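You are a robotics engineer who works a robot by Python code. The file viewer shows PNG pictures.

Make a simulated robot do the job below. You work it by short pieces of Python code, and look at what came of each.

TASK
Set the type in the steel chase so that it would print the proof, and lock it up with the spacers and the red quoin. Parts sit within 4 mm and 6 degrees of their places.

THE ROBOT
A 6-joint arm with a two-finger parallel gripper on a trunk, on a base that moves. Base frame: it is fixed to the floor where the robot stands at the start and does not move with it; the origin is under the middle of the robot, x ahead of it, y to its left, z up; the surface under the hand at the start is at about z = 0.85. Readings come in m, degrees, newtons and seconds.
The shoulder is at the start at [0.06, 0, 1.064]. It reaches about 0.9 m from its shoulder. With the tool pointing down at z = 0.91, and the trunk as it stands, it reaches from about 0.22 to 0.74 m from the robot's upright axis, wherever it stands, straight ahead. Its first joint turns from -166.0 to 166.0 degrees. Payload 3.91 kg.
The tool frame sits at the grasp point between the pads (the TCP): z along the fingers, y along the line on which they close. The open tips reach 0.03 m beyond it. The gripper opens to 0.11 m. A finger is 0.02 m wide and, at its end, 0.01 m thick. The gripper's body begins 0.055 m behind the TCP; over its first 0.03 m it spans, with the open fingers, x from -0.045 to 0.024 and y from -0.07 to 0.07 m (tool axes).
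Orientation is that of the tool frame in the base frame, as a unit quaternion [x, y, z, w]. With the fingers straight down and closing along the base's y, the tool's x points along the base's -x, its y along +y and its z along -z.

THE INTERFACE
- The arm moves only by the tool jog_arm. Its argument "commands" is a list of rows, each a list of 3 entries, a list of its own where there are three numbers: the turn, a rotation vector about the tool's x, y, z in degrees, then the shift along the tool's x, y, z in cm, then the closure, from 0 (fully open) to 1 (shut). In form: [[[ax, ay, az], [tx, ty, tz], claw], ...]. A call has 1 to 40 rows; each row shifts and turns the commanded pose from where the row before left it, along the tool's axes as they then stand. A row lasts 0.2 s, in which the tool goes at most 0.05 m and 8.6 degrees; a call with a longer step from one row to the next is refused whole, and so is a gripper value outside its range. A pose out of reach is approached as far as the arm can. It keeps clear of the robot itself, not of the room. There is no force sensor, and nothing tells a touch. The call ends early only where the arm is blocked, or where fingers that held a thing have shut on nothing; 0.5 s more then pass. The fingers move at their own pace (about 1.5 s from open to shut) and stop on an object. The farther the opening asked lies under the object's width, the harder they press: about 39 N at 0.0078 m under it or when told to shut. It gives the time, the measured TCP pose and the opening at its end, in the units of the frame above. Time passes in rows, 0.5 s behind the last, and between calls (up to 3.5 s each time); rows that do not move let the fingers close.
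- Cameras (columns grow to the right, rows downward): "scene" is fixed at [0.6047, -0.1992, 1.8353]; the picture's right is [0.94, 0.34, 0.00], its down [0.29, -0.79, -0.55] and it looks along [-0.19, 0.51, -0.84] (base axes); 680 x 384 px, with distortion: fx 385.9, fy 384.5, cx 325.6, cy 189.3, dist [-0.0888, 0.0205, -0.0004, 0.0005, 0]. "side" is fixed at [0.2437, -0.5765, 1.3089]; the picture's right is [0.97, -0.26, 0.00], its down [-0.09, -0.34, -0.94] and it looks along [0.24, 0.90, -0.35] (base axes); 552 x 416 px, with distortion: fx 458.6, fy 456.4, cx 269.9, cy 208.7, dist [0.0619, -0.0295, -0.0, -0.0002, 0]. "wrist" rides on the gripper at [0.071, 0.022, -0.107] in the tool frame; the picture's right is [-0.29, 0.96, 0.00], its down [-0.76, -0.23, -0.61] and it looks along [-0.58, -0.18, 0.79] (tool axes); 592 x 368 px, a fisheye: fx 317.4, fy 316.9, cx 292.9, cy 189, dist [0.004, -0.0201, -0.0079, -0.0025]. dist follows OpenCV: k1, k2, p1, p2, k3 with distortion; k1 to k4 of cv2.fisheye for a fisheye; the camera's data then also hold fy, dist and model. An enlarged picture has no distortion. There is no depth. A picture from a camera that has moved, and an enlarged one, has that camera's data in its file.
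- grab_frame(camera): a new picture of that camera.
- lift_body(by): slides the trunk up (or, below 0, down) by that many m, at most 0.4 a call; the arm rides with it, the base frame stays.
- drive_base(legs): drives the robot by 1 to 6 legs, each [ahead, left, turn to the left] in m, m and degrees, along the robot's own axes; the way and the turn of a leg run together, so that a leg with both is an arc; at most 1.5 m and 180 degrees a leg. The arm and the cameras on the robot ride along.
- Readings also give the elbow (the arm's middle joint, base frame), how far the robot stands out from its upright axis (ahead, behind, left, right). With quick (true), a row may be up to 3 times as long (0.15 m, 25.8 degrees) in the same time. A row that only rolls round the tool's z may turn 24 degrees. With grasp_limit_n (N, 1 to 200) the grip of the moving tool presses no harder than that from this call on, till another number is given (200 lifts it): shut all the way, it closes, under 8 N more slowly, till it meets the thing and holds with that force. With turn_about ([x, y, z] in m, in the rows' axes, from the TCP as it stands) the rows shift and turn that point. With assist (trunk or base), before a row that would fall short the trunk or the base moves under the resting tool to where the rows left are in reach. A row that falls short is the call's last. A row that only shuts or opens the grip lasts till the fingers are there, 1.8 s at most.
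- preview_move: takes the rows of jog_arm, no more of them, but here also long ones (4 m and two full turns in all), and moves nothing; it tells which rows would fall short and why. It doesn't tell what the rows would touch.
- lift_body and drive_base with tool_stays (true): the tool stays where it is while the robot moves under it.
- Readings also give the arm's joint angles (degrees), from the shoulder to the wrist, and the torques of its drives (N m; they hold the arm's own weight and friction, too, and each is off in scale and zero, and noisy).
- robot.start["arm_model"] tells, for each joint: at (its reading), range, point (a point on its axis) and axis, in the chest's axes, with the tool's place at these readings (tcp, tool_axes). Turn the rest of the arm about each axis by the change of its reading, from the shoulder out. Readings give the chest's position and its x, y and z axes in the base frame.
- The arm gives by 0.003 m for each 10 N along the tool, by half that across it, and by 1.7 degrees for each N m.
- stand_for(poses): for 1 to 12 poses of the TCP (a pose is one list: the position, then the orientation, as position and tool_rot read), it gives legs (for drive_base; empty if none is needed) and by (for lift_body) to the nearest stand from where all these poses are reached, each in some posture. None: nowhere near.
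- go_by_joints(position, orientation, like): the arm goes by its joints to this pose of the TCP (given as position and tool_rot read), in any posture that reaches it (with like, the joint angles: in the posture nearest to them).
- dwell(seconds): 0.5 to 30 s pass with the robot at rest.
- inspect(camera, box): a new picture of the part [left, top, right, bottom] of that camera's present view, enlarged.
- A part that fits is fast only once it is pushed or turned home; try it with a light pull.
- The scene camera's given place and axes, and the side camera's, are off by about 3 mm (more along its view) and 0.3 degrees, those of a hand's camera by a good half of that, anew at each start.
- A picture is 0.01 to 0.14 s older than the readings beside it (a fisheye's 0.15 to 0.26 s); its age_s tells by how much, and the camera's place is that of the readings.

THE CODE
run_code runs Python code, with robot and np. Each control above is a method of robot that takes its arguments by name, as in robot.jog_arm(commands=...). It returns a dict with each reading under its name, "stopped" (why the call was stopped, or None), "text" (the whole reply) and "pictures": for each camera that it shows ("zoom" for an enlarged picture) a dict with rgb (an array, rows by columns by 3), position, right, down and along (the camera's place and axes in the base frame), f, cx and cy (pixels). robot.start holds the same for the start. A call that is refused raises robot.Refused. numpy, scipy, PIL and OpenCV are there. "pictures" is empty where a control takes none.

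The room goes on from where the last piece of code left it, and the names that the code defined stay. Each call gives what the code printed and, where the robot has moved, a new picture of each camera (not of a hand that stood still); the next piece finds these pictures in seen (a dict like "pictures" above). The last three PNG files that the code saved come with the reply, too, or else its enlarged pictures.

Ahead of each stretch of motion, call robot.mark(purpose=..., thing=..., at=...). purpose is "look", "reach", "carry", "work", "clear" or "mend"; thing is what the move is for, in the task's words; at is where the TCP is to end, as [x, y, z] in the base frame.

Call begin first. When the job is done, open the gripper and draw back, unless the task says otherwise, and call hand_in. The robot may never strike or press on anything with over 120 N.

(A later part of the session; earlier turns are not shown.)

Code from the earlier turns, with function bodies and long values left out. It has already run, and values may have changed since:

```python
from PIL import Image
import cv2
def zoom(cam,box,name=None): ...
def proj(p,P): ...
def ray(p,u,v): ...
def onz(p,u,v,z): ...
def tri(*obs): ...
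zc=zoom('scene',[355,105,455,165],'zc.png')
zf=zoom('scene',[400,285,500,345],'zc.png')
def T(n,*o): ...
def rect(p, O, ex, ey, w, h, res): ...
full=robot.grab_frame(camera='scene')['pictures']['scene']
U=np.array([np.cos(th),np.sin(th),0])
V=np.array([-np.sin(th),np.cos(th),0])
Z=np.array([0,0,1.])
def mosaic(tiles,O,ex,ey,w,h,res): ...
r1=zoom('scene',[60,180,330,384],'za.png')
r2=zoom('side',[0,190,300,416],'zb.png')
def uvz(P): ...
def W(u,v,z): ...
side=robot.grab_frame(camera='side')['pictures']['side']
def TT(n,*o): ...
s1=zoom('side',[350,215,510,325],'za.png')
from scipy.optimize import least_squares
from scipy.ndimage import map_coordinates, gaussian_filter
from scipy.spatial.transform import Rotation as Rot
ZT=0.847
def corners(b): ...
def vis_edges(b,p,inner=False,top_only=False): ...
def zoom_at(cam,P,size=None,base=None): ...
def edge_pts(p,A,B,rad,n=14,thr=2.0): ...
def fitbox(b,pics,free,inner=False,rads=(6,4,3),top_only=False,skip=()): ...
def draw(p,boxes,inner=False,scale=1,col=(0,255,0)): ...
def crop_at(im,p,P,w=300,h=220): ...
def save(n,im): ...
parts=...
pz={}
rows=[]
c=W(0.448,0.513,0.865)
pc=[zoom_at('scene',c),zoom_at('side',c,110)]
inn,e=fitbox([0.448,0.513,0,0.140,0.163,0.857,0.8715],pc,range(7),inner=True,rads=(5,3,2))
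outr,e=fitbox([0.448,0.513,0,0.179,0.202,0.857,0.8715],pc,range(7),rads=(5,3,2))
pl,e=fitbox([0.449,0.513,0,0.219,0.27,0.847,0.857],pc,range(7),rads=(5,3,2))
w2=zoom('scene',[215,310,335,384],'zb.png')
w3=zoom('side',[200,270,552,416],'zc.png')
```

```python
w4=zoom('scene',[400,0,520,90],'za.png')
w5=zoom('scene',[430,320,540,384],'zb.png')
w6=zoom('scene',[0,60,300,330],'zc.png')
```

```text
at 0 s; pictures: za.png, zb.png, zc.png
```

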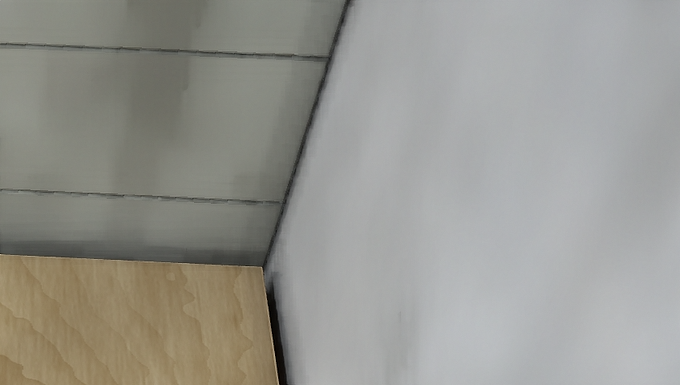

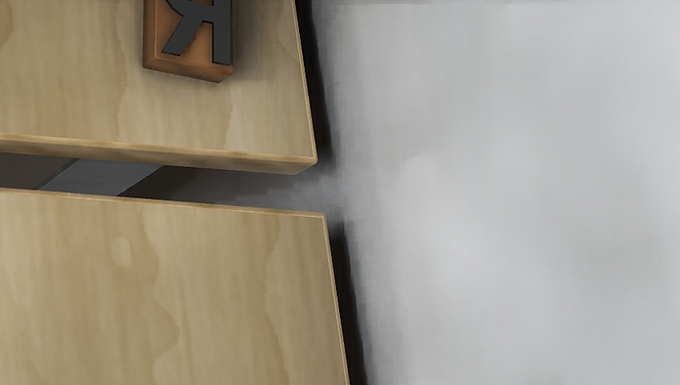

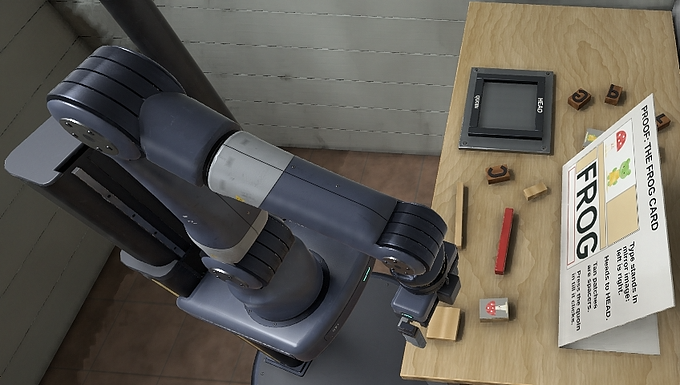

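```python
def onV(p,u,v,val):
    d=ray(p,u,v); return uvz(p['position']+d*(val-p['position']@V)/(d@V))
def onU(p,u,v,val):
    d=ray(p,u,v); return uvz(p['position']+d*(val-p['position']@U)/(d@U))
print('left wall floor line',uvz(onz(w6,300,147,0)),uvz(onz(w6,435,156,0)),uvz(onz(r2,300,334,0)))
print('rear wall floor line',uvz(onz(w6,8,378,0)),uvz(onz(w6,105,260,0)))
for Vw in (0.96,1.0,1.05): print('corner',Vw,onV(w4,349,0,Vw),onV(w4,265,262,Vw),onV(side,248,5,Vw))
for Vl in (-0.13,-0.12,-0.11): print('leg',Vl,onV(w2,285,145,Vl),onV(w2,360,150,Vl),onV(w3,52,405,Vl),onV(w5,57,175,Vl),onV(w5,142,180,Vl))
print('far leg',uvz(onz(r2,228,390,0)),uvz(onz(r2,248,384,0)),onV(r2,190,65,0.87),onV(r2,217,100,0.87))
for z in (1.0,1.2,1.4,1.6): print('post',z,uvz(onz(full,50,50,z)),uvz(onz(full,105,125,z)), onz(full,50,50,z))
def toolR(yawx,tilt=0,lean=0):
    # tool x points at angle yawx (deg, from U toward V) with fingers down; tilt about tool y, lean about tool x
    a=np.radians(yawx);x=np.cos(a)*U+np.sin(a)*V;z=-Z;y=np.cross(z,x)
    return np.stack([x,y,z],1)@Rot.from_euler('YX',[tilt,lean],degrees=True).as_matrix()
def pose(p,R): return [float(a) for a in p]+[float(a) for a in Rot.from_matrix(R).as_quat()]
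for t in (0,-20,-40):
    print(t,robot.stand_for(poses=[pose(W(0.847,-0.09,0.885),toolR(173,t))])['text'])
save('za.png',zoom('scene',[0,0,160,150])['rgb']);save('zb.png',zoom('scene',[120,250,260,350])['rgb'])
```

```text
left wall floor line [-0.5368  0.9613  0.    ] [0.0766 0.9595 0.    ] [0.502  0.9539 0.    ]
rear wall floor line [-1.2326 -0.091   0.    ] [-1.127   0.3598  0.    ]
corner 0.96 [0.9068 0.96   1.1042] [0.905  0.96   0.8332] [0.9263 0.96   1.4141]
corner 1.0 [0.9182 1.     1.0819] [0.9165 1.     0.8027] [0.9477 1.     1.4168]
corner 1.05 [0.9326 1.05   1.0541] [0.9308 1.05   0.7645] [0.9744 1.05   1.4201]
leg -0.13 [ 0.3293 -0.13    0.6715] [ 0.3743 -0.13    0.6752] [ 0.3068 -0.13    0.7831] [ 0.8265 -0.13    0.6834] [ 0.8687 -0.13    0.6887]
leg -0.12 [ 0.3203 -0.12    0.6195] [ 0.3673 -0.12    0.6233] [ 0.3114 -0.12    0.7724] [ 0.8398 -0.12    0.6319] [ 0.8839 -0.12    0.6375]
leg -0.11 [ 0.3114 -0.11    0.5674] [ 0.3604 -0.11    0.5714] [ 0.316  -0.11    0.7617] [ 0.8531 -0.11    0.5804] [ 0.899  -0.11    0.5862]
far leg [0.3176 0.864  0.    ] [0.358  0.8598 0.    ] [0.3301 0.87   0.7251] [0.369 0.87  0.647]
post 1.0 [-0.5611  0.715   1.    ] [-0.1927  0.3677  1.    ] [-0.7318  0.539   1.    ]
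post 1.2 [-0.3     0.4591  1.2   ] [-0.0198  0.195   1.2   ] [-0.4118  0.3623  1.2   ]
post 1.4 [-0.0389  0.2033  1.4   ] [0.1531 0.0223 1.4   ] [-0.0918  0.1855  1.4   ]
post 1.6 [ 0.2223 -0.0526  1.6   ] [ 0.326  -0.1504  1.6   ] [0.2282 0.0088 1.6   ]
0 legs: [[0.225, 0.3, 0.0], [0.0, 0.0, 15.0]]
by: -0.1
-20 legs: [[0.225, 0.3, 0.0], [0.0, 0.0, 15.0]]
by: -0.1
-40 legs: [[0.15, 0.3, 0.0]]
by: -0.1
at 0 s; pictures: scene, wrist, side, za.png, zb.png
```

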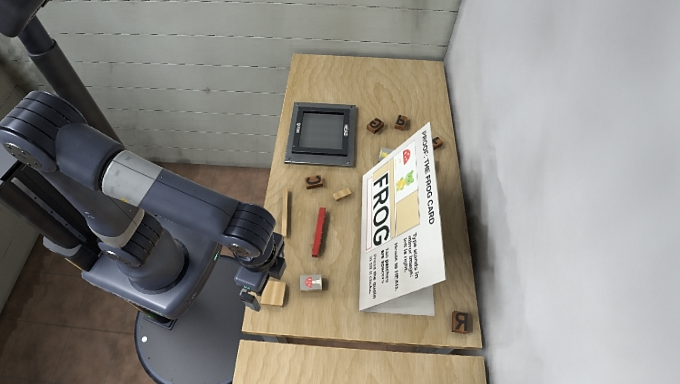

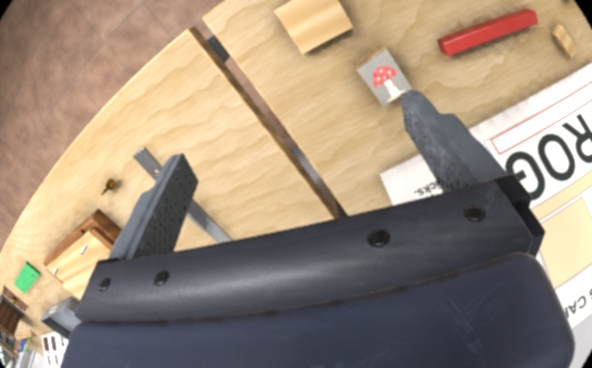

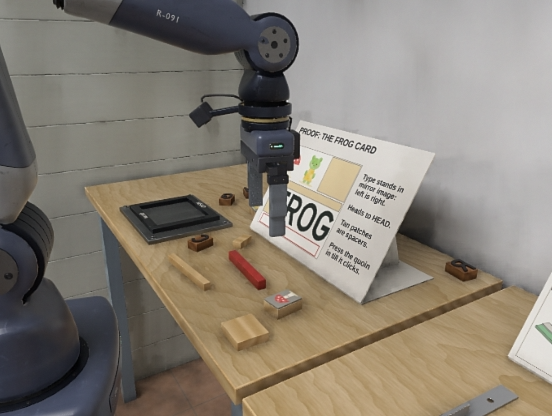

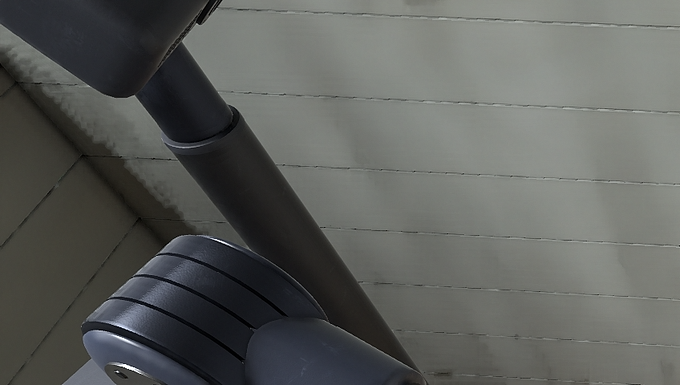

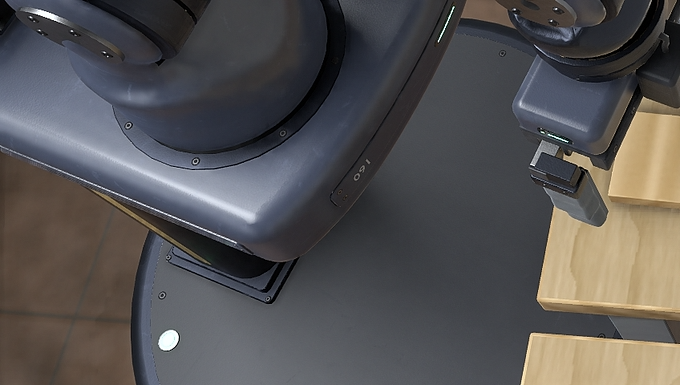

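```python
st=robot.start
tcp0=np.array(st['position']);R0=Rot.from_quat(st['tool_rot']).as_matrix()
h1=zoom('side',[180,0,320,125]);h2=zoom('side',[180,85,330,245]);h3=zoom('side',[0,0,310,130])
def grid(im,res,step=0.02):
    im=im.copy();n=step/res
    ov=im.copy()
    for i in range(int(im.shape[1]/n)+1): cv2.line(ov,(int(i*n),0),(int(i*n),im.shape[0]),(255,255,0) if i%5 else (255,0,0),1)
    for i in range(int(im.shape[0]/n)+1): cv2.line(ov,(0,int(i*n)),(im.shape[1],int(i*n)),(255,255,0) if i%5 else (255,0,0),1)
    return (0.65*im+0.35*ov).astype(np.uint8)
X=np.array([1.,0,0]);Y=np.array([0,1.,0])
im=mosaic([h1,h2,h3],tcp0-0.4*X+0.4*Z,X,-Z,0.5,0.46,0.0005)
save('za.png',grid(im,0.0005))
h4=zoom('scene',[215,190,300,320])
save('zb.png',cv2.resize(h4['rgb'][:,180:500],None,fx=2.4,fy=2.4,interpolation=cv2.INTER_CUBIC))
im=rect(r1,tcp0+0.1*X+0.1*Y+0.205*Z,-Y,-X,0.2,0.3,0.0004)
save('zc.png',grid(im,0.0004))
```

```text
at 0 s; pictures: za.png, zb.png, zc.png
```

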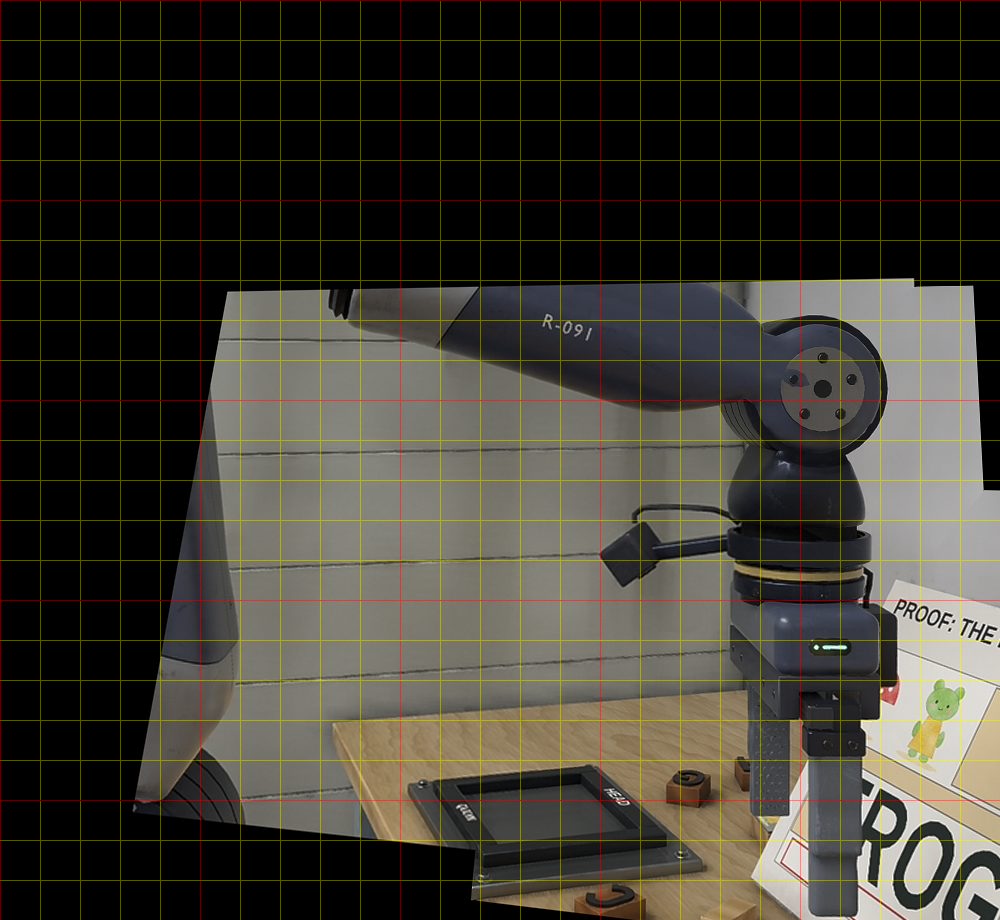

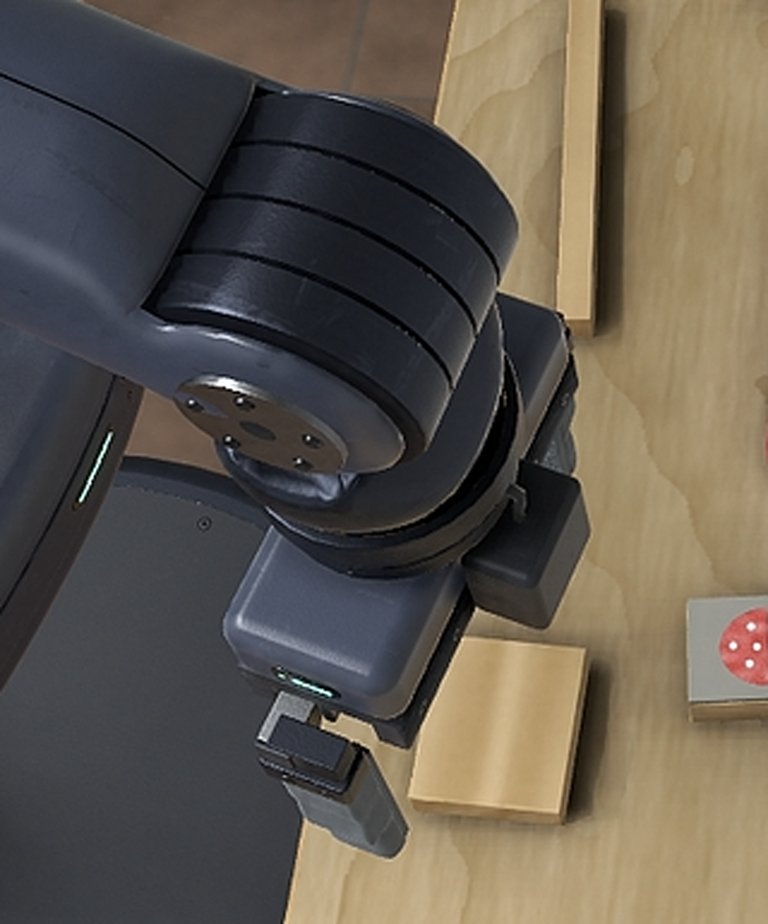

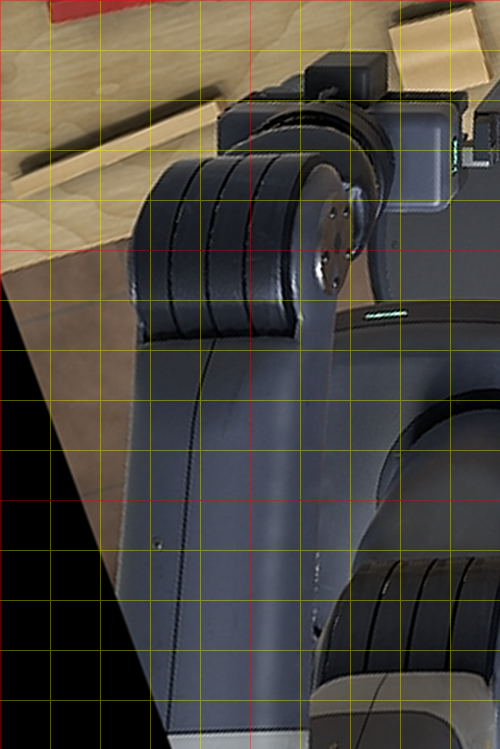

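```python
am=st['arm_model'];q0=np.array(am['at']);PT=np.array(am['point']);AX=np.array(am['axis']);RNG=np.array(am['range'])
TA=np.array(am['tool_axes']).T;TP=np.array(am['tcp']);JJ=[0,1,3,4,5,6]
def rodr(ax,a):
    ax=ax/np.linalg.norm(ax);K=np.array([[0,-ax[2],ax[1]],[ax[2],0,-ax[0]],[-ax[1],ax[0],0]]);return np.eye(3)+np.sin(a)*K+(1-np.cos(a))*K@K
def fk(q,ch):
    Rm=ch[1].copy();t=ch[0].copy();pts={};axs={}
    for j in JJ:
        pts[j]=Rm@PT[j]+t;axs[j]=Rm@AX[j]
        Rj=rodr(AX[j],np.radians(q[j]-q0[j]));t=t+Rm@(PT[j]-Rj@PT[j]);Rm=Rm@Rj
    return Rm@TP+t,Rm@TA,pts,axs
def ik(p,R,ch,q,it=60):
    q=np.array(q,float)
    for _ in range(it):
        pp,RR,pts,axs=fk(q,ch)
        e=np.r_[p-pp,0.3*Rot.from_matrix(R@RR.T).as_rotvec()]
        if np.linalg.norm(e)<1e-5: break
        J=np.array([np.r_[np.cross(axs[j],pp-pts[j]),0.3*axs[j]] for j in JJ]).T
        dq=np.degrees(np.linalg.solve(J.T@J+1e-5*np.eye(6),J.T@e));dq*=min(1,12/np.abs(dq).max())
        q[JJ]+=dq;q[3]=max(q[3],2)
    return q,np.linalg.norm(e)
def chest(u,v,hd,z=1.064): return (W(u,v,z),rodr(Z,np.radians(hd+15.5)))
def cardpts(u0,u1,v0,v1,z1):
    return np.array([W(u0+(u1-u0)*s,v,0.85+(z1-0.85)*s) for s in np.linspace(0,1,40) for v in np.linspace(v0,v1,43)])
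from scipy.spatial import cKDTree
strut=np.array([W(0.785+(0.70-0.785)*s,v,0.85+0.2*s) for s in np.linspace(0,1,20) for v in np.linspace(-0.0,0.27,20)])
KD1=cKDTree(np.vstack([cardpts(0.59,0.743,-0.079,0.344,1.117),strut]));KD2=cKDTree(cardpts(0.692,0.845,-0.72,-0.30,1.117))
def spheres(q,ch,w=0.07):
    p,R,pts,axs=fk(q,ch);S=[]
    for s in np.linspace(0,1,8): S.append((pts[1]+(pts[3]-pts[1])*s,0.06,'upper'))
    for s in np.linspace(0.03,0.3,10): S.append((pts[5]-axs[4]*s,0.044,'fore'))
    for s in (-0.012,0.012): S.append((pts[5]+axs[5]*s,0.040,'wrist'))
    L=[((0,0,z),0.037,'neck') for z in (-0.16,-0.14,-0.12,-0.10)]
    L+=[((0,y,z),0.028,'body') for y in (-0.04,-0.02,0,0.02,0.04) for z in (-0.075,-0.09)]
    L+=[((-0.03,0,-0.08),0.024,'box'),((0.08,0.025,-0.118),0.022,'cam'),((0.05,0.015,-0.13),0.015,'cam')]
    L+=[((0,s*(w/2+0.006),z),0.012,'fing') for s in (-1,1) for z in (-0.05,-0.03,-0.01,0.018)]
    S+=[(p+R@np.array(c),r,n) for c,r,n in L]
    return np.array([s[0] for s in S]),np.array([s[1] for s in S]),[s[2] for s in S]
def clear(q,ch,w=0.07):
    C,r,n=spheres(q,ch,w);o={}
    nf=np.array([x!='fing' for x in n])
    for k,d in dict(card=KD1.query(C)[0]-r,card2=KD2.query(C)[0]-r,wall=0.91-C@U-r,table=np.where(nf,C[:,2]-r-0.87,1)).items():
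        i=d.argmin();o[k]=(round(float(d[i]),3),n[i])
    return o
ch0=(np.array(st['chest position']),np.array(st['chest axes']).T)
print(fk(q0,ch0)[:2])
res=[]
for bu,bv in ((0.018,-0.16),(0.015,-0.25),(0.025,-0.32),(0.06,-0.40),(0.015,-0.08),(0.0,0.0)):
  ch=chest(bu,bv,0)
  for t in (30,40,50,60):
    for a in (5,10,15,20,25,55,60,65,70,75):
        R=toolR(180+a,-t)
        tip=W(0.847,-0.09,0.850+0.01*np.sin(np.radians(t)))+0.005*np.r_[R[:2,2],0]/np.sin(np.radians(t))
        p=tip-0.03*R[:,2]
        q,e=ik(p,R,ch,q0)
        if e>1e-3: continue
        c=clear(q,ch);m=min(v[0] for v in c.values())
        if m>0.004 and a not in (25,55): print(bu,bv,t,a,np.round(q),c)
```

```text
(array([0.3976, 0.0138, 1.0945]), array([[-1.    ,  0.0001, -0.0001],
       [ 0.0001,  1.    , -0.0001],
       [ 0.0001, -0.0001, -1.    ]]))
0.018 -0.16 30 20 [ -3.  77.   0.  28.  12.  47. -23.] {'card': (0.006, 'wrist'), 'card2': (0.131, 'wrist'), 'wall': (0.038, 'fing'), 'table': (0.048, 'body')}
0.018 -0.16 40 20 [ -2.  73.   0.  42.  24.  29. -35.] {'card': (0.011, 'wrist'), 'card2': (0.125, 'body'), 'wall': (0.04, 'fing'), 'table': (0.026, 'cam')}
0.015 -0.25 30 20 [-10.  81.   0.  21.   6.  49. -13.] {'card': (0.006, 'wrist'), 'card2': (0.13, 'wrist'), 'wall': (0.038, 'fing'), 'table': (0.048, 'body')}
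0.015 -0.25 40 20 [-10.  75.   0.  37.  13.  29. -19.] {'card': (0.01, 'wrist'), 'card2': (0.125, 'body'), 'wall': (0.04, 'fing'), 'table': (0.026, 'cam')}
0.025 -0.32 30 20 [-16.  83.   0.  17.   2.  51.  -5.] {'card': (0.005, 'wrist'), 'card2': (0.13, 'wrist'), 'wall': (0.038, 'fing'), 'table': (0.048, 'body')}
0.025 -0.32 40 20 [-16.  76.   0.  34.   5.  30.  -7.] {'card': (0.01, 'wrist'), 'card2': (0.125, 'body'), 'wall': (0.04, 'fing'), 'table': (0.026, 'cam')}
0.025 -0.32 40 60 [ -9.  91.   0.   4.  34.  63. -61.] {'card': (0.066, 'fing'), 'card2': (0.036, 'wrist'), 'wall': (0.017, 'fing'), 'table': (0.026, 'cam')}
0.06 -0.4 30 20 [-24.  81.   0.  20.  -2.  49.   5.] {'card': (0.005, 'wrist'), 'card2': (0.13, 'wrist'), 'wall': (0.038, 'fing'), 'table': (0.048, 'body')}
0.06 -0.4 40 20 [-24.  75.   0.  37.  -5.  29.   7.] {'card': (0.011, 'wrist'), 'card2': (0.125, 'body'), 'wall': (0.04, 'fing'), 'table': (0.026, 'cam')}
0.06 -0.4 40 60 [-16.  83.   0.  19.  35.  52. -60.] {'card': (0.066, 'fing'), 'card2': (0.036, 'wrist'), 'wall': (0.017, 'fing'), 'table': (0.026, 'cam')}
0.06 -0.4 40 65 [-15.  86.   0.  12.  35.  58. -63.] {'card': (0.068, 'fing'), 'card2': (0.028, 'wrist'), 'wall': (0.015, 'fing'), 'table': (0.026, 'cam')}
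0.015 -0.08 40 20 [  5.  74.   0.  40.  30.  33. -46.] {'card': (0.012, 'wrist'), 'card2': (0.125, 'body'), 'wall': (0.04, 'fing'), 'table': (0.026, 'cam')}
0.0 0.0 40 20 [ 12.  79.   0.  28.  31.  42. -49.] {'card': (0.013, 'wrist'), 'card2': (0.125, 'body'), 'wall': (0.04, 'fing'), 'table': (0.026, 'cam')}
at 0 s; pictures: none, as the robot has not moved
```

```python
print('strut foot',uvz(onz(s1,172,185,0.85)),uvz(onz(s1,100,207,0.85)))
from scipy.spatial.transform import Slerp
cmd=dict(p=tcp0.copy(),R=R0.copy(),c=0.0); last=st
def claw(w): return float(np.clip(1-w/0.11,0,1))
def plan(wps,smooth=3.0,start=None):
    # wps: (p,R,claw,step per row in m); returns poses per row
    s=start or cmd
    P=[s['p']];Rs=[s['R']];Cs=[s['c']];Ts=[0.]
    for p,R,c,step in wps:
        R=Rs[-1] if R is None else R;c=Cs[-1] if c is None else c
        ang=np.degrees(Rot.from_matrix(Rs[-1].T@R).magnitude())
        Ts.append(Ts[-1]+max(np.linalg.norm(p-P[-1])/step,ang/8.3,0.05));P.append(np.array(p));Rs.append(R);Cs.append(c)
    P=np.array(P);Ts=np.array(Ts);sl=Slerp(Ts,Rot.from_matrix(np.array(Rs)))
    n=int(np.ceil(Ts[-1]+smooth));out=[]
    o=np.linspace(-smooth,0,21);w=np.hanning(23)[1:-1];w/=w.sum()
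    for k in range(1,n+1):
        t=np.clip((Ts[-1]+smooth)*k/n+o,0,Ts[-1])
        out.append((np.array([np.interp(t,Ts,P[:,i])@w for i in range(3)]),sl(t).mean(w).as_matrix(),float(np.clip(np.interp(t,Ts,Cs)@w,0,1))))
    out[-1]=(P[-1],Rs[-1],Cs[-1])
    return out
def torows(poses):
    p,R=cmd['p'],cmd['R'];rows=[]
    for p2,R2,c in poses:
        rows.append([[float(x) for x in Rot.from_matrix(R.T@R2).as_rotvec(degrees=True)],[float(x) for x in 100*R.T@(p2-p)],round(float(c),5)]);p,R=p2,R2
    return rows
def curch(r=None):
    r=r or last; return (np.array(r['chest position']),np.array(r['chest axes']).T)
def check(poses,ch=None,q=None,verbose=False,w=None):
    ch=ch or curch();q=np.array(last['joint angles']) if q is None else q;worst={};Q=[];em=0
    for k,(p,R,c) in enumerate(poses):
        q,e=ik(p,R,ch,q);Q.append(q);em=max(em,e);cl=clear(q,ch,w or max(0.11*(1-c),0.06))
        if verbose: print(k,uvz(p),np.round(q),cl)
        for a,b in cl.items():
            if a not in worst or b[0]<worst[a][0]: worst[a]=b+(k,)
    Q=np.array(Q);print(len(poses),'rows; ik err',round(em,4),'qmin',np.round(Q.min(0)),'qmax',np.round(Q.max(0)),'dq',np.round(np.abs(np.diff(Q,axis=0)).max()) if len(Q)>1 else 0,worst)
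    return Q[-1]
def report(r):
    p=np.array(r['position']);R=Rot.from_quat(r['tool_rot']).as_matrix()
    print('t',r['clock'],'stopped',r['stopped'],'uvz',uvz(p),'err mm',np.round(1000*uvz(p-cmd['p']),2),'rot err',np.round(uvz(Rot.from_matrix(R@cmd['R'].T).as_rotvec(degrees=True)),2),'w',r['gripper_width'],'q',r['joint angles'],'chest',r['chest position'])
def run(poses,**kw):
    global last
    for i in range(0,len(poses),40):
        ps=poses[i:i+40];r=robot.jog_arm(commands=torows(ps),**kw);last=r
        cmd.update(p=ps[-1][0].copy(),R=ps[-1][1].copy(),c=ps[-1][2]);report(r)
        if r['stopped']: print(r['text']);raise RuntimeError('stopped')
    return r
def mark(purpose,thing,at): robot.mark(purpose=purpose,thing=thing,at=[float(x) for x in at])
tR=42;aR=28
RR=toolR(180+aR,-tR);fw=np.cos(np.radians(aR))*U+np.sin(np.radians(aR))*V
tipR=W(0.8468,-0.0898,ZT+0.003+0.01*np.sin(np.radians(tR)))+0.0075*fw
gR=tipR-0.03*RR[:,2];print(uvz(gR))
preR=gR-0.03*fw+0.035*Z
ps=plan([(W(0.53,-0.185,1.0),RR,claw(0.085),0.04),(W(0.70,-0.175,0.945),RR,None,0.04),(preR,RR,None,0.03)])
qq=check(ps,verbose=True)
ps2=plan([(gR,RR,None,0.015)],start=dict(p=preR,R=RR,c=claw(0.085)));check(ps2,q=qq)
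print(robot.preview_move(commands=torows(ps+ps2))['text'])
```

```text
strut foot [0.7751 0.0041 0.85  ] [0.7168 0.0053 0.85  ]
[ 0.8357 -0.0957  0.879 ]
0 [ 0.3879 -0.0933  1.0939] [-2.  9.  0. 99.  0. 72.  2.] {'card': (0.262, 'fing'), 'card2': (0.405, 'fing'), 'wall': (0.47, 'box'), 'table': (0.134, 'upper')}
1 [ 0.3966 -0.0989  1.0882] [-1.  9.  0. 99.  1. 69. -2.] {'card': (0.254, 'fing'), 'card2': (0.39, 'fing'), 'wall': (0.464, 'box'), 'table': (0.134, 'upper')}
2 [ 0.4137 -0.1099  1.0769] [  1.  11.   0. 100.   4.  62. -11.] {'card': (0.237, 'fing'), 'card2': (0.361, 'fing'), 'wall': (0.454, 'box'), 'table': (0.134, 'upper')}
3 [ 0.4326 -0.1221  1.0644] [  4.  13.   0. 101.   9.  55. -22.] {'card': (0.219, 'fing'), 'card2': (0.33, 'fing'), 'wall': (0.443, 'box'), 'table': (0.134, 'upper')}
4 [ 0.4516 -0.1344  1.0519] [  7.  16.   0. 101.  16.  49. -35.] {'card': (0.2, 'fing'), 'card2': (0.299, 'fing'), 'wall': (0.432, 'box'), 'table': (0.134, 'upper')}
5 [ 0.4705 -0.1466  1.0393] [ 10.  19.   0. 101.  25.  45. -50.] {'card': (0.182, 'fing'), 'card2': (0.27, 'fing'), 'wall': (0.411, 'fing'), 'table': (0.134, 'upper')}
6 [ 0.4894 -0.1588  1.0268] [ 13.  23.   0. 100.  35.  42. -67.] {'card': (0.164, 'fing'), 'card2': (0.241, 'fing'), 'wall': (0.386, 'fing'), 'table': (0.134, 'upper')}
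7 [ 0.5084 -0.171   1.0143] [ 15.  28.   0.  98.  46.  42. -84.] {'card': (0.147, 'fing'), 'card2': (0.214, 'fing'), 'wall': (0.361, 'fing'), 'table': (0.134, 'upper')}
8 [ 0.5306 -0.1805  1.002 ] [ 17.  33.   0.  95.  54.  43. -96.] {'card': (0.128, 'fing'), 'card2': (0.186, 'fing'), 'wall': (0.335, 'fing'), 'table': (0.134, 'upper')}
9 [ 0.5613 -0.1829  0.99  ] [ 16.  38.   0.  90.  56.  44. -98.] {'card': (0.101, 'fing'), 'card2': (0.156, 'fing'), 'wall': (0.303, 'fing'), 'table': (0.132, 'cam')}
10 [ 0.5972 -0.181   0.9783] [ 13.  42.   0.  84.  56.  43. -96.] {'card': (0.07, 'fing'), 'card2': (0.125, 'fing'), 'wall': (0.267, 'fing'), 'table': (0.12, 'cam')}
11 [ 0.6333 -0.1789  0.9666] [ 11.  47.   0.  77.  54.  42. -92.] {'card': (0.045, 'fing'), 'card2': (0.099, 'fing'), 'wall': (0.231, 'fing'), 'table': (0.109, 'cam')}
12 [ 0.6692 -0.1765  0.955 ] [  9.  52.   0.  70.  52.  43. -87.] {'card': (0.039, 'fing'), 'card2': (0.082, 'fing'), 'wall': (0.195, 'fing'), 'table': (0.097, 'cam')}
13 [ 0.7015 -0.1705  0.9448] [  7.  57.   0.  63.  50.  43. -83.] {'card': (0.044, 'fing'), 'card2': (0.076, 'fing'), 'wall': (0.163, 'fing'), 'table': (0.087, 'cam')}
14 [ 0.7275 -0.1585  0.9372] [  5.  60.   0.  57.  48.  43. -79.] {'card': (0.04, 'body'), 'card2': (0.076, 'body'), 'wall': (0.137, 'fing'), 'table': (0.079, 'cam')}
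15 [ 0.7514 -0.1443  0.9304] [  3.  64.   0.  52.  46.  43. -75.] {'card': (0.028, 'body'), 'card2': (0.076, 'body'), 'wall': (0.113, 'fing'), 'table': (0.073, 'cam')}
16 [ 0.7752 -0.1301  0.9236] [  1.  67.   0.  46.  43.  43. -70.] {'card': (0.025, 'body'), 'card2': (0.082, 'body'), 'wall': (0.089, 'fing'), 'table': (0.066, 'cam')}
17 [ 0.7968 -0.1172  0.9175] [ -1.  71.   0.  39.  41.  45. -66.] {'card': (0.031, 'body'), 'card2': (0.091, 'body'), 'wall': (0.068, 'fing'), 'table': (0.06, 'cam')}
18 [ 0.8077 -0.1107  0.9144] [ -1.  73.   0.  36.  39.  45. -64.] {'card': (0.038, 'body'), 'card2': (0.098, 'body'), 'wall': (0.057, 'fing'), 'table': (0.057, 'cam')}
19 [ 0.8092 -0.1098  0.914 ] [ -1.  73.   0.  35.  39.  45. -64.] {'card': (0.039, 'body'), 'card2': (0.099, 'body'), 'wall': (0.055, 'fing'), 'table': (0.056, 'cam')}
20 rows; ik err 0.0 qmin [ -2.   9.   0.  35.   0.  42. -98.] qmax [ 17.  73.   0. 101.  56.  72.   2.] dq 17.0 {'card': (0.025, 'body', 16), 'card2': (0.076, 'fing', 13), 'wall': (0.055, 'fing', 19), 'table': (0.056, 'cam', 19)}
7 rows; ik err 0.0 qmin [ -3.  73.   0.  24.  37.  45. -63.] qmax [ -1.  81.   0.  35.  39.  47. -59.] dq 3.0 {'card': (0.032, 'fore', 5), 'card2': (0.099, 'body', 0), 'wall': (0.029, 'fing', 5), 'table': (0.021, 'cam', 6)}
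every row is in reach
at 0 s; pictures: scene, wrist, side
```

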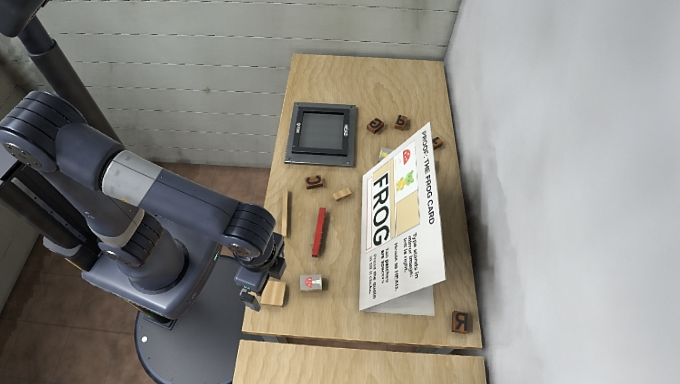

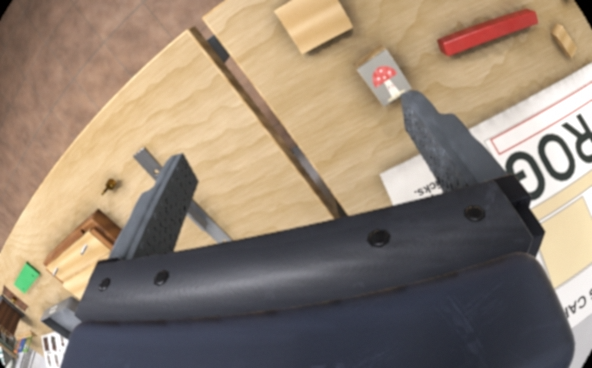

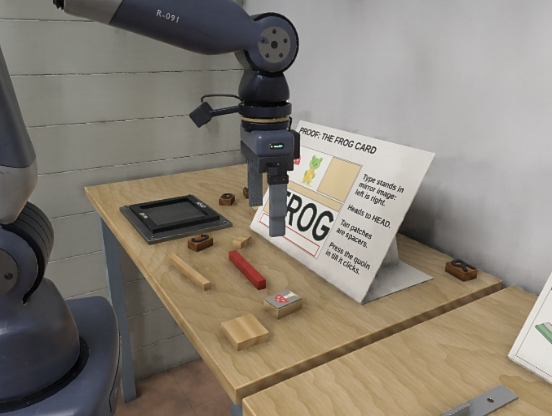

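```python
def wfull(): return robot.grab_frame(camera='wrist')['pictures']['wrist']
def wzoom(P,size=120,base=None):
    base=base or wfull();u,v=proj(base,P);h=size/2
    u=np.clip(u,h,592-h);v=np.clip(v,h,368-h)
    return zoom('wrist',[int(round(u-h)),int(round(v-h)),int(round(u+h)),int(round(v+h))])
def cen(b): return W(b[0],b[1],(b[5]+b[6])/2)
wf=wfull();cal=[]
ims=[]
for n in ('mush','big'):
    p=wzoom(cen(parts[n]),90,wf);cal.append((n,p));ims.append(draw(p,[parts[n]]))
save('za.png',np.hstack(ims))
def fingers(p,tp,R,w,im=None,col=(255,0,255)):
    im=p['rgb'].copy() if im is None else im
    for s in (-1,1):
        C=np.array([tp+R@np.array([x,s*y,z]) for z in (0.03,0.005) for x,y in ((.01,w/2),(-.01,w/2),(-.01,w/2+.01),(.01,w/2+.01))])
        for i,j in [(0,1),(1,2),(2,3),(3,0),(0,4),(1,5),(2,6),(3,7)]:
            q=proj(p,C[i]+(C[j]-C[i])*np.linspace(0,1,5)[:,None]);cv2.polylines(im,[np.round(q*16).astype(np.int32)],False,col,1,cv2.LINE_AA,4)
    return im
fz=[wzoom(tcp0+R0@np.array([0,s*0.058,0.02]),90,wf) for s in (-1,1)]
save('zb.png',np.hstack([fingers(p,tcp0,R0,0.11) for p in fz]))
f0=[zoom_at(c,tcp0-0.02*Z) for c in ('scene','side')]
save('zc.png',np.hstack([fingers(p,tcp0,R0,0.11)[:385] for p in f0]))
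```

```text
at 0 s; pictures: za.png, zb.png, zc.png
```

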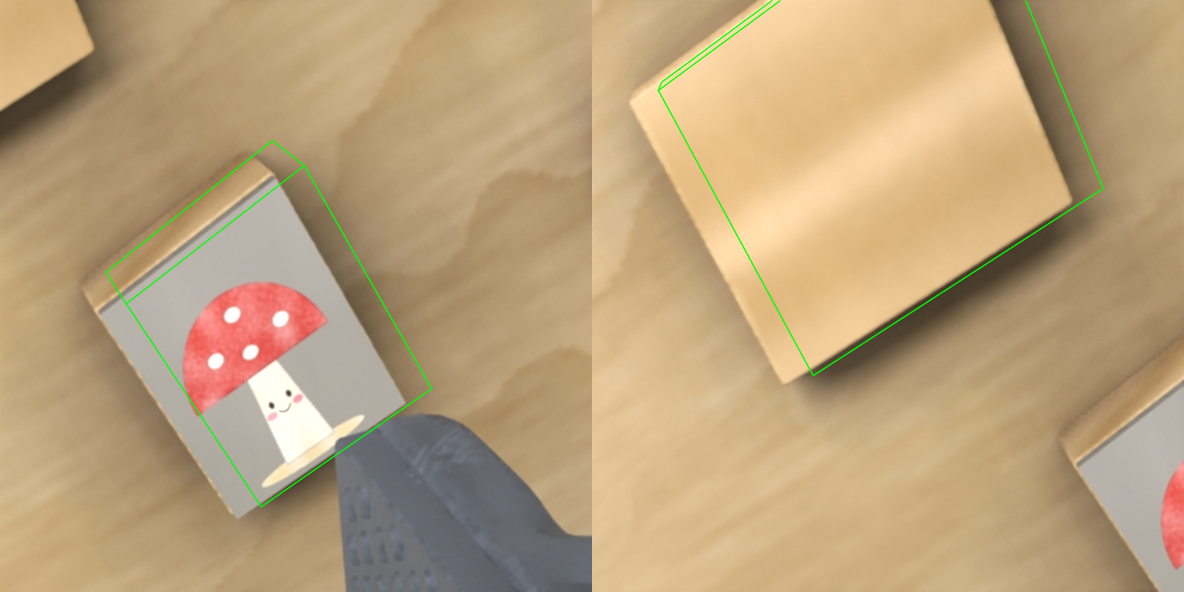

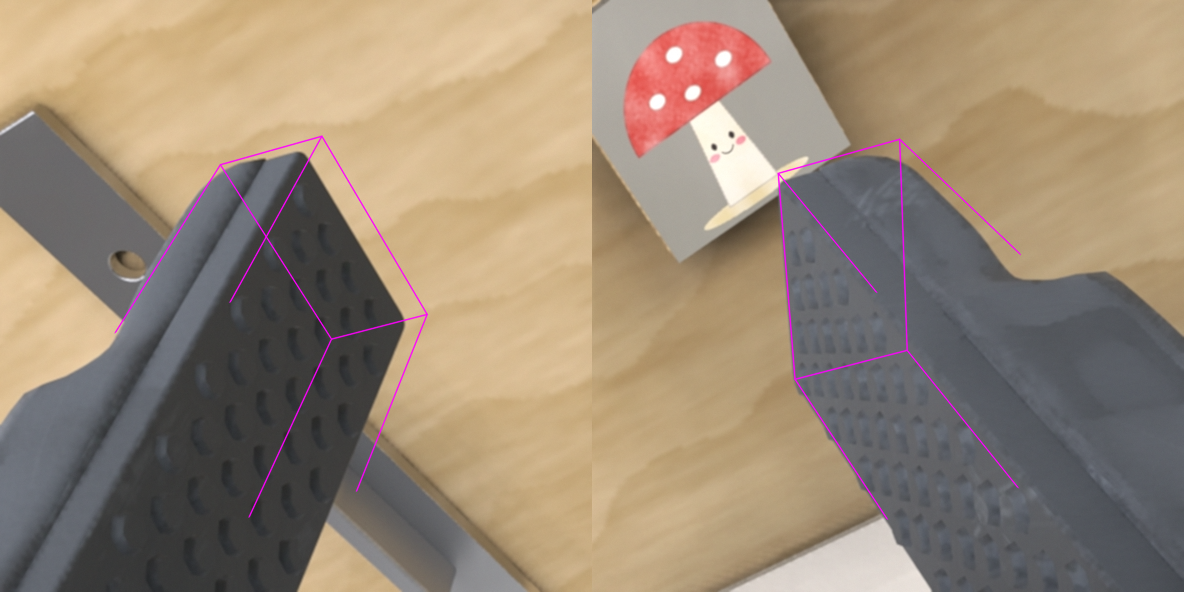

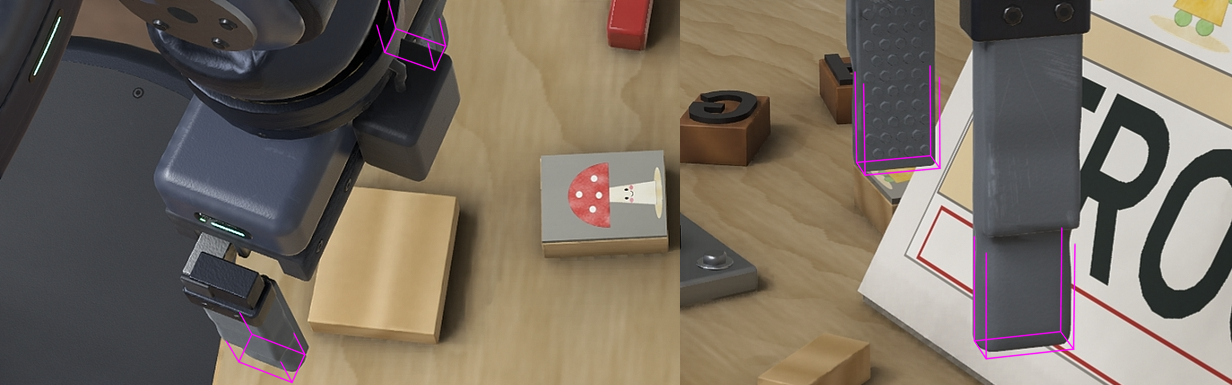

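```python
dV=-0.004*V
KD1=cKDTree(np.vstack([cardpts(0.59,0.743,-0.083,0.342,1.117),strut]))
ps=plan([(W(0.53,-0.185,1.0)+dV,RR,claw(0.085),0.04),(W(0.705,-0.175,0.945)+dV,RR,None,0.04),(preR+dV,RR,None,0.03)])
check(ps)
mark('reach','type R',gR+dV)
r=run(ps);print(r['text'])
def tool(r=None):
    r=r or last; return np.array(r['position']),Rot.from_quat(r['tool_rot']).as_matrix()
tp,Rt=tool();wf=wfull()
pR=wzoom(cen(parts['R']),150,wf);cal.append(('R',pR))
save('za.png',fingers(pR,tp,Rt,last['gripper_width'],draw(pR,[parts['R']])))
f1=[zoom_at(c,(tp+cen(parts['R']))/2) for c in ('scene','side')];f1st=(tp,Rt,last['gripper_width'])
save('zb.png',np.hstack([fingers(p,tp,Rt,last['gripper_width'],draw(p,[parts['R']]))[:385] for p in f1]))
```

```text
20 rows; ik err 0.0 qmin [ -2.   9.   0.  35.   0.  42. -98.] qmax [ 17.  73.   0. 101.  56.  72.   2.] dq 17.0 {'card': (0.025, 'body', 16), 'card2': (0.071, 'fing', 13), 'wall': (0.055, 'fing', 19), 'table': (0.056, 'cam', 19)}
t 5.2 stopped None uvz [ 0.8093 -0.1134  0.9128] err mm [ 0.12  0.38 -1.19] rot err [-0.15  0.18  0.11] w 0.0862 q [-1.1, 72.8, 0.0, 35.3, 39.2, 45.5, -64.0] chest [0.0017, -0.0003, 1.064]
clock: 5.2
position: [0.8102, 0.107, 0.9128]
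tool_rot: [-0.347, 0.867, 0.132, 0.331]
gripper_width: 0.0862
joint angles: [-1.1, 72.8, 0.0, 35.3, 39.2, 45.5, -64.0]
joint torques: [-0.58, -34.42, 0.69, -6.51, 0.67, -0.26, -0.07]
elbow: [0.3984, 0.0071, 1.1997]
joints allow a turn about the tool's z of: [230.0, -100.0]
trunk travel left (down, up): [-0.504, 0.086]
robot x, y, heading: [0.0017, 0.0017, 0.1]
stands out: [0.866, 0.296, 0.296, 0.296]
chest position: [0.0017, -0.0003, 1.064]
chest axes: [[1.0, 0.0, -0.0014], [0.0, 1.0, -0.0005], [0.0014, 0.0005, 1.0]]
at 5 s; pictures: scene, wrist, side, za.png, zb.png
```

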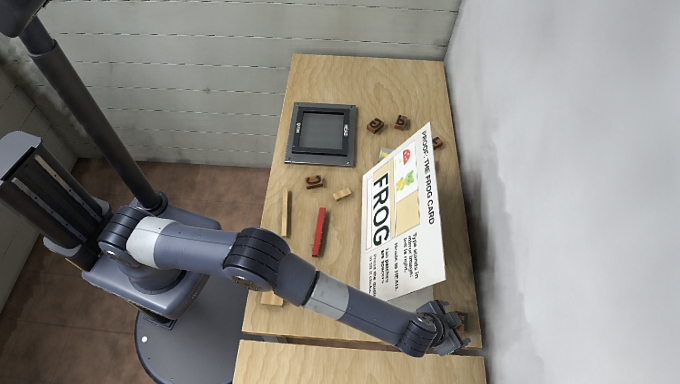

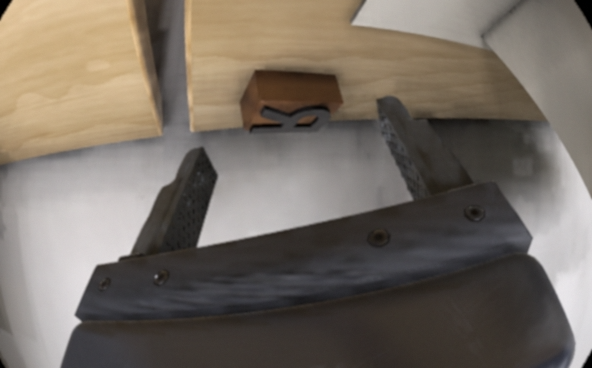

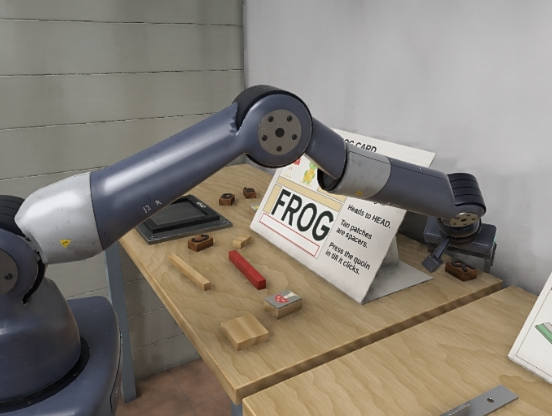

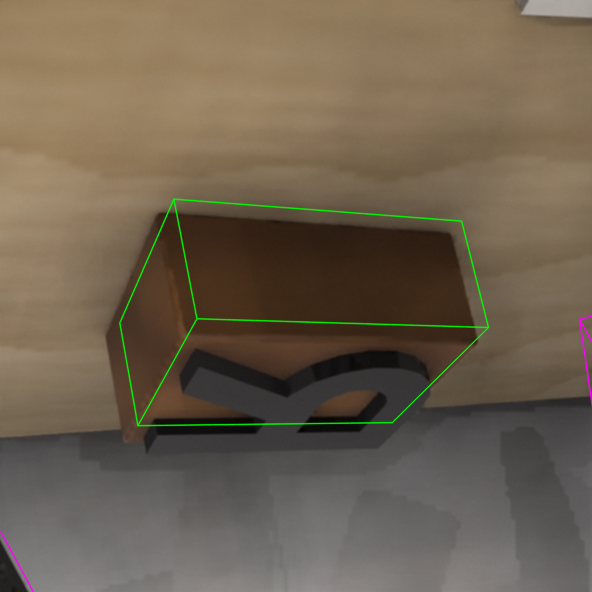

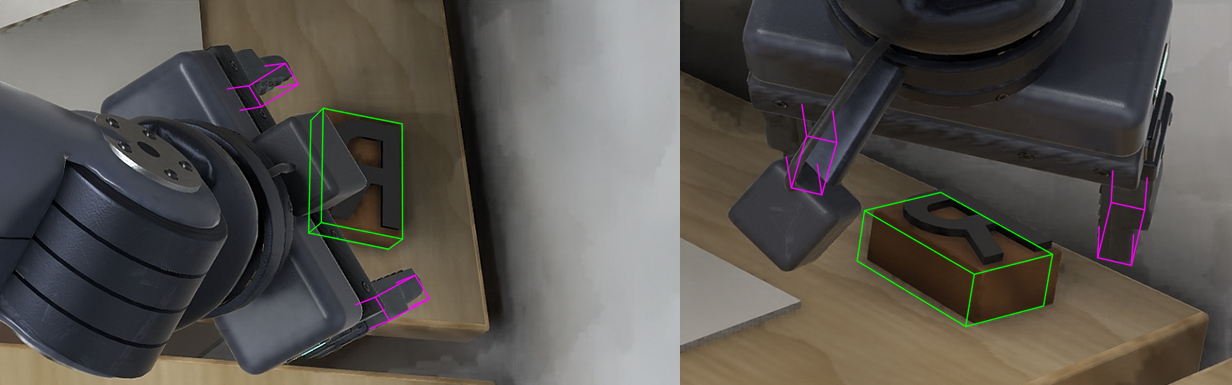

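```python
def fitpts(b,obs,free=(0,1,2),dz=True):
    b=np.array(b,float);free=list(free)
    def mk(x):
        bb=b.copy();bb[free]=x[:len(free)]
        if dz: bb[5:7]+=x[-1]
        return bb
    f=lambda x:np.concatenate([proj(p,corners(mk(x))[i])-np.array(uv) for p,i,uv in obs])
    r=least_squares(f,np.r_[b[free],[0]*dz],x_scale='jac');return mk(r.x),np.abs(r.fun).max()
print(np.round(proj(pR,corners(parts['R']))))
bR=parts['R'].copy();bR[3:7]=[0.05,0.035,0.847,0.867]
bb,e=fitpts(bR,[(pR,7,(159,211)),(pR,4,(450,232)),(pR,0,(477,340)),(pR,6,(106,335)),(pR,2,(123,443)),(pR,3,(182,335))]);print(bb,e)
b2,e=fitbox(bb,[pR],[0,1,2,4,5,6],rads=(4,3));print(b2,e)
save('za.png',draw(pR,[b2]))
# card, now fully seen by the side camera
sc2=zoom('side',[250,160,380,270])
```

```text
[[488. 327.]
 [392. 422.]
 [137. 425.]
 [196. 318.]
 [461. 221.]
 [371. 329.]
 [119. 322.]
 [173. 199.]]
[ 0.8463 -0.0927 83.0997  0.05    0.035   0.8492  0.8692] 1.8993753995372913
[ 0.8456 -0.0929 82.4076  0.05    0.0347  0.8497  0.8694] 0.44851334591872094
at 5 s; pictures: za.png
```

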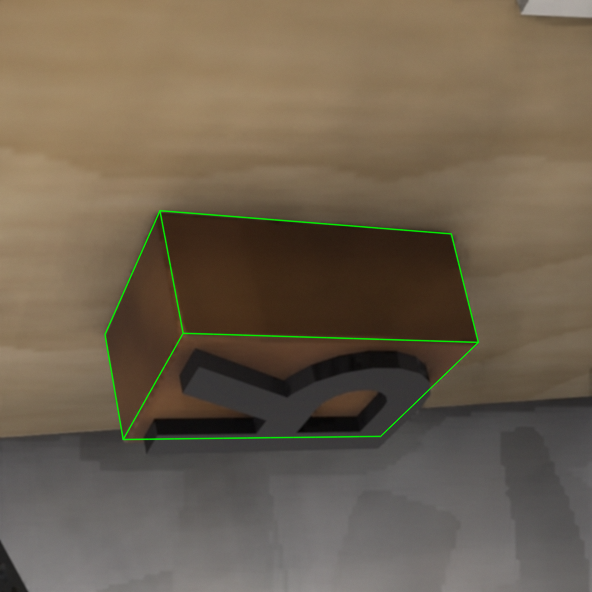

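```python
ZT=0.8495
tipR=W(0.8458,-0.0922,ZT+0.0045+0.01*np.sin(np.radians(tR)))+0.0078*fw
gR=tipR-0.03*RR[:,2]+0.0012*Z
ps=plan([(gR,RR,None,0.015)],smooth=2);check(ps)
r=run(ps+[(gR,RR,1.0)],grasp_limit_n=20)
tp,Rt=tool();wf=wfull()
pR2=wzoom(cen(b2),200,wf);cal.append(('R',pR2))
save('za.png',fingers(pR2,tp,Rt,last['gripper_width'],draw(pR2,[b2])))
```

```text
5 rows; ik err 0.0 qmin [ -3.  73.   0.  24.  37.  46. -64.] qmax [ -1.  81.   0.  35.  39.  47. -59.] dq 4.0 {'card': (0.03, 'fore', 4), 'card2': (0.096, 'body', 0), 'wall': (0.03, 'fing', 4), 'table': (0.026, 'cam', 4)}
t 7.9 stopped None uvz [ 0.8361 -0.0974  0.8846] err mm [1.12 0.59 0.41] rot err [-0.24  0.06  0.05] w 0.0598 q [-2.9, 80.4, 0.0, 24.5, 36.5, 46.9, -59.5] chest [0.0018, -0.0003, 1.064]
at 8 s; pictures: scene, wrist, side, za.png
```

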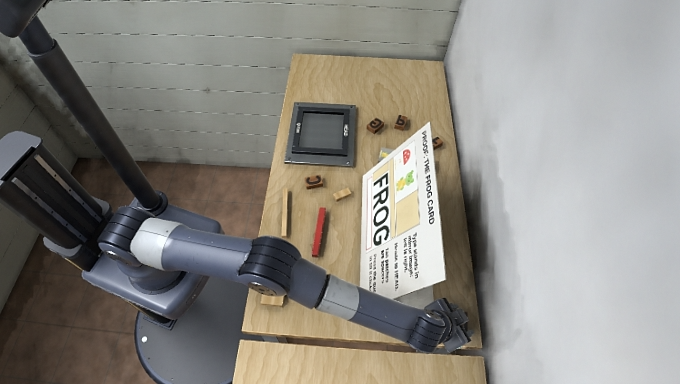

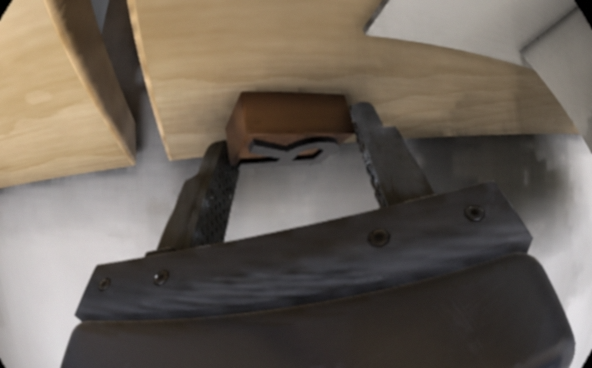

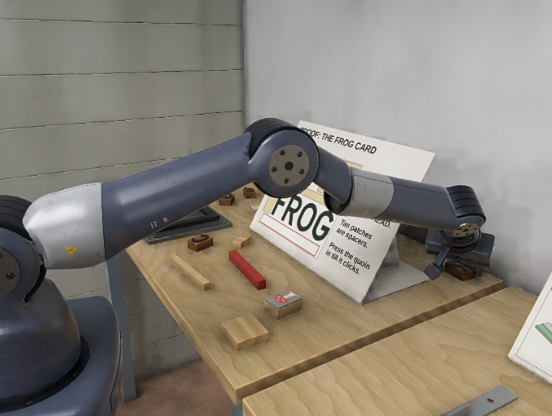

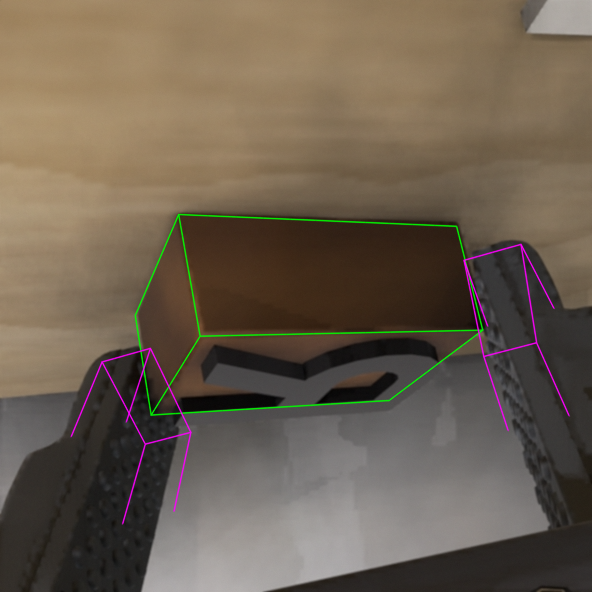

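```python
def boxT(b):
    a=np.radians(b[2]);h=np.cos(a)*U+np.sin(a)*V
    return W(b[0],b[1],b[5]),np.stack([h,np.cross(Z,h),Z],1)
b3,e=fitbox(b2,[pR2],[0,1,2,4,5,6],rads=(4,3));print(b3,e)
o,Ro=boxT(b3);inh=(Rt.T@(o-tp),Rt.T@Ro);print(inh)
pR2box=(pR2['right']@Rt,pR2['down']@Rt,pR2['along']@Rt,(pR2['position']-tp)@Rt);print(pR2box)
tl=[zoom('scene',b) for b in ([360,105,472,168],[380,130,492,193],[340,120,452,183])]
im=mosaic(tl,W(0.90,0.64,0.8685),-V,-U,0.34,0.32,0.0004)
save('za.png',grid(im,0.0004))
```

```text
[ 0.8453 -0.0925 82.6193  0.05    0.0343  0.8492  0.8694] 0.44421545895227066
(array([0.0159, 0.0001, 0.0333]), array([[-0.4338,  0.6058, -0.6669],
       [ 0.8148,  0.5798, -0.0033],
       [ 0.3847, -0.5448, -0.7451]]))
(array([-0.2897,  0.9571, -0.0027]), array([-0.7591, -0.2314, -0.6083]), array([-0.5828, -0.1742,  0.7937]), array([ 0.073 ,  0.0218, -0.1082]))
at 8 s; pictures: za.png
```

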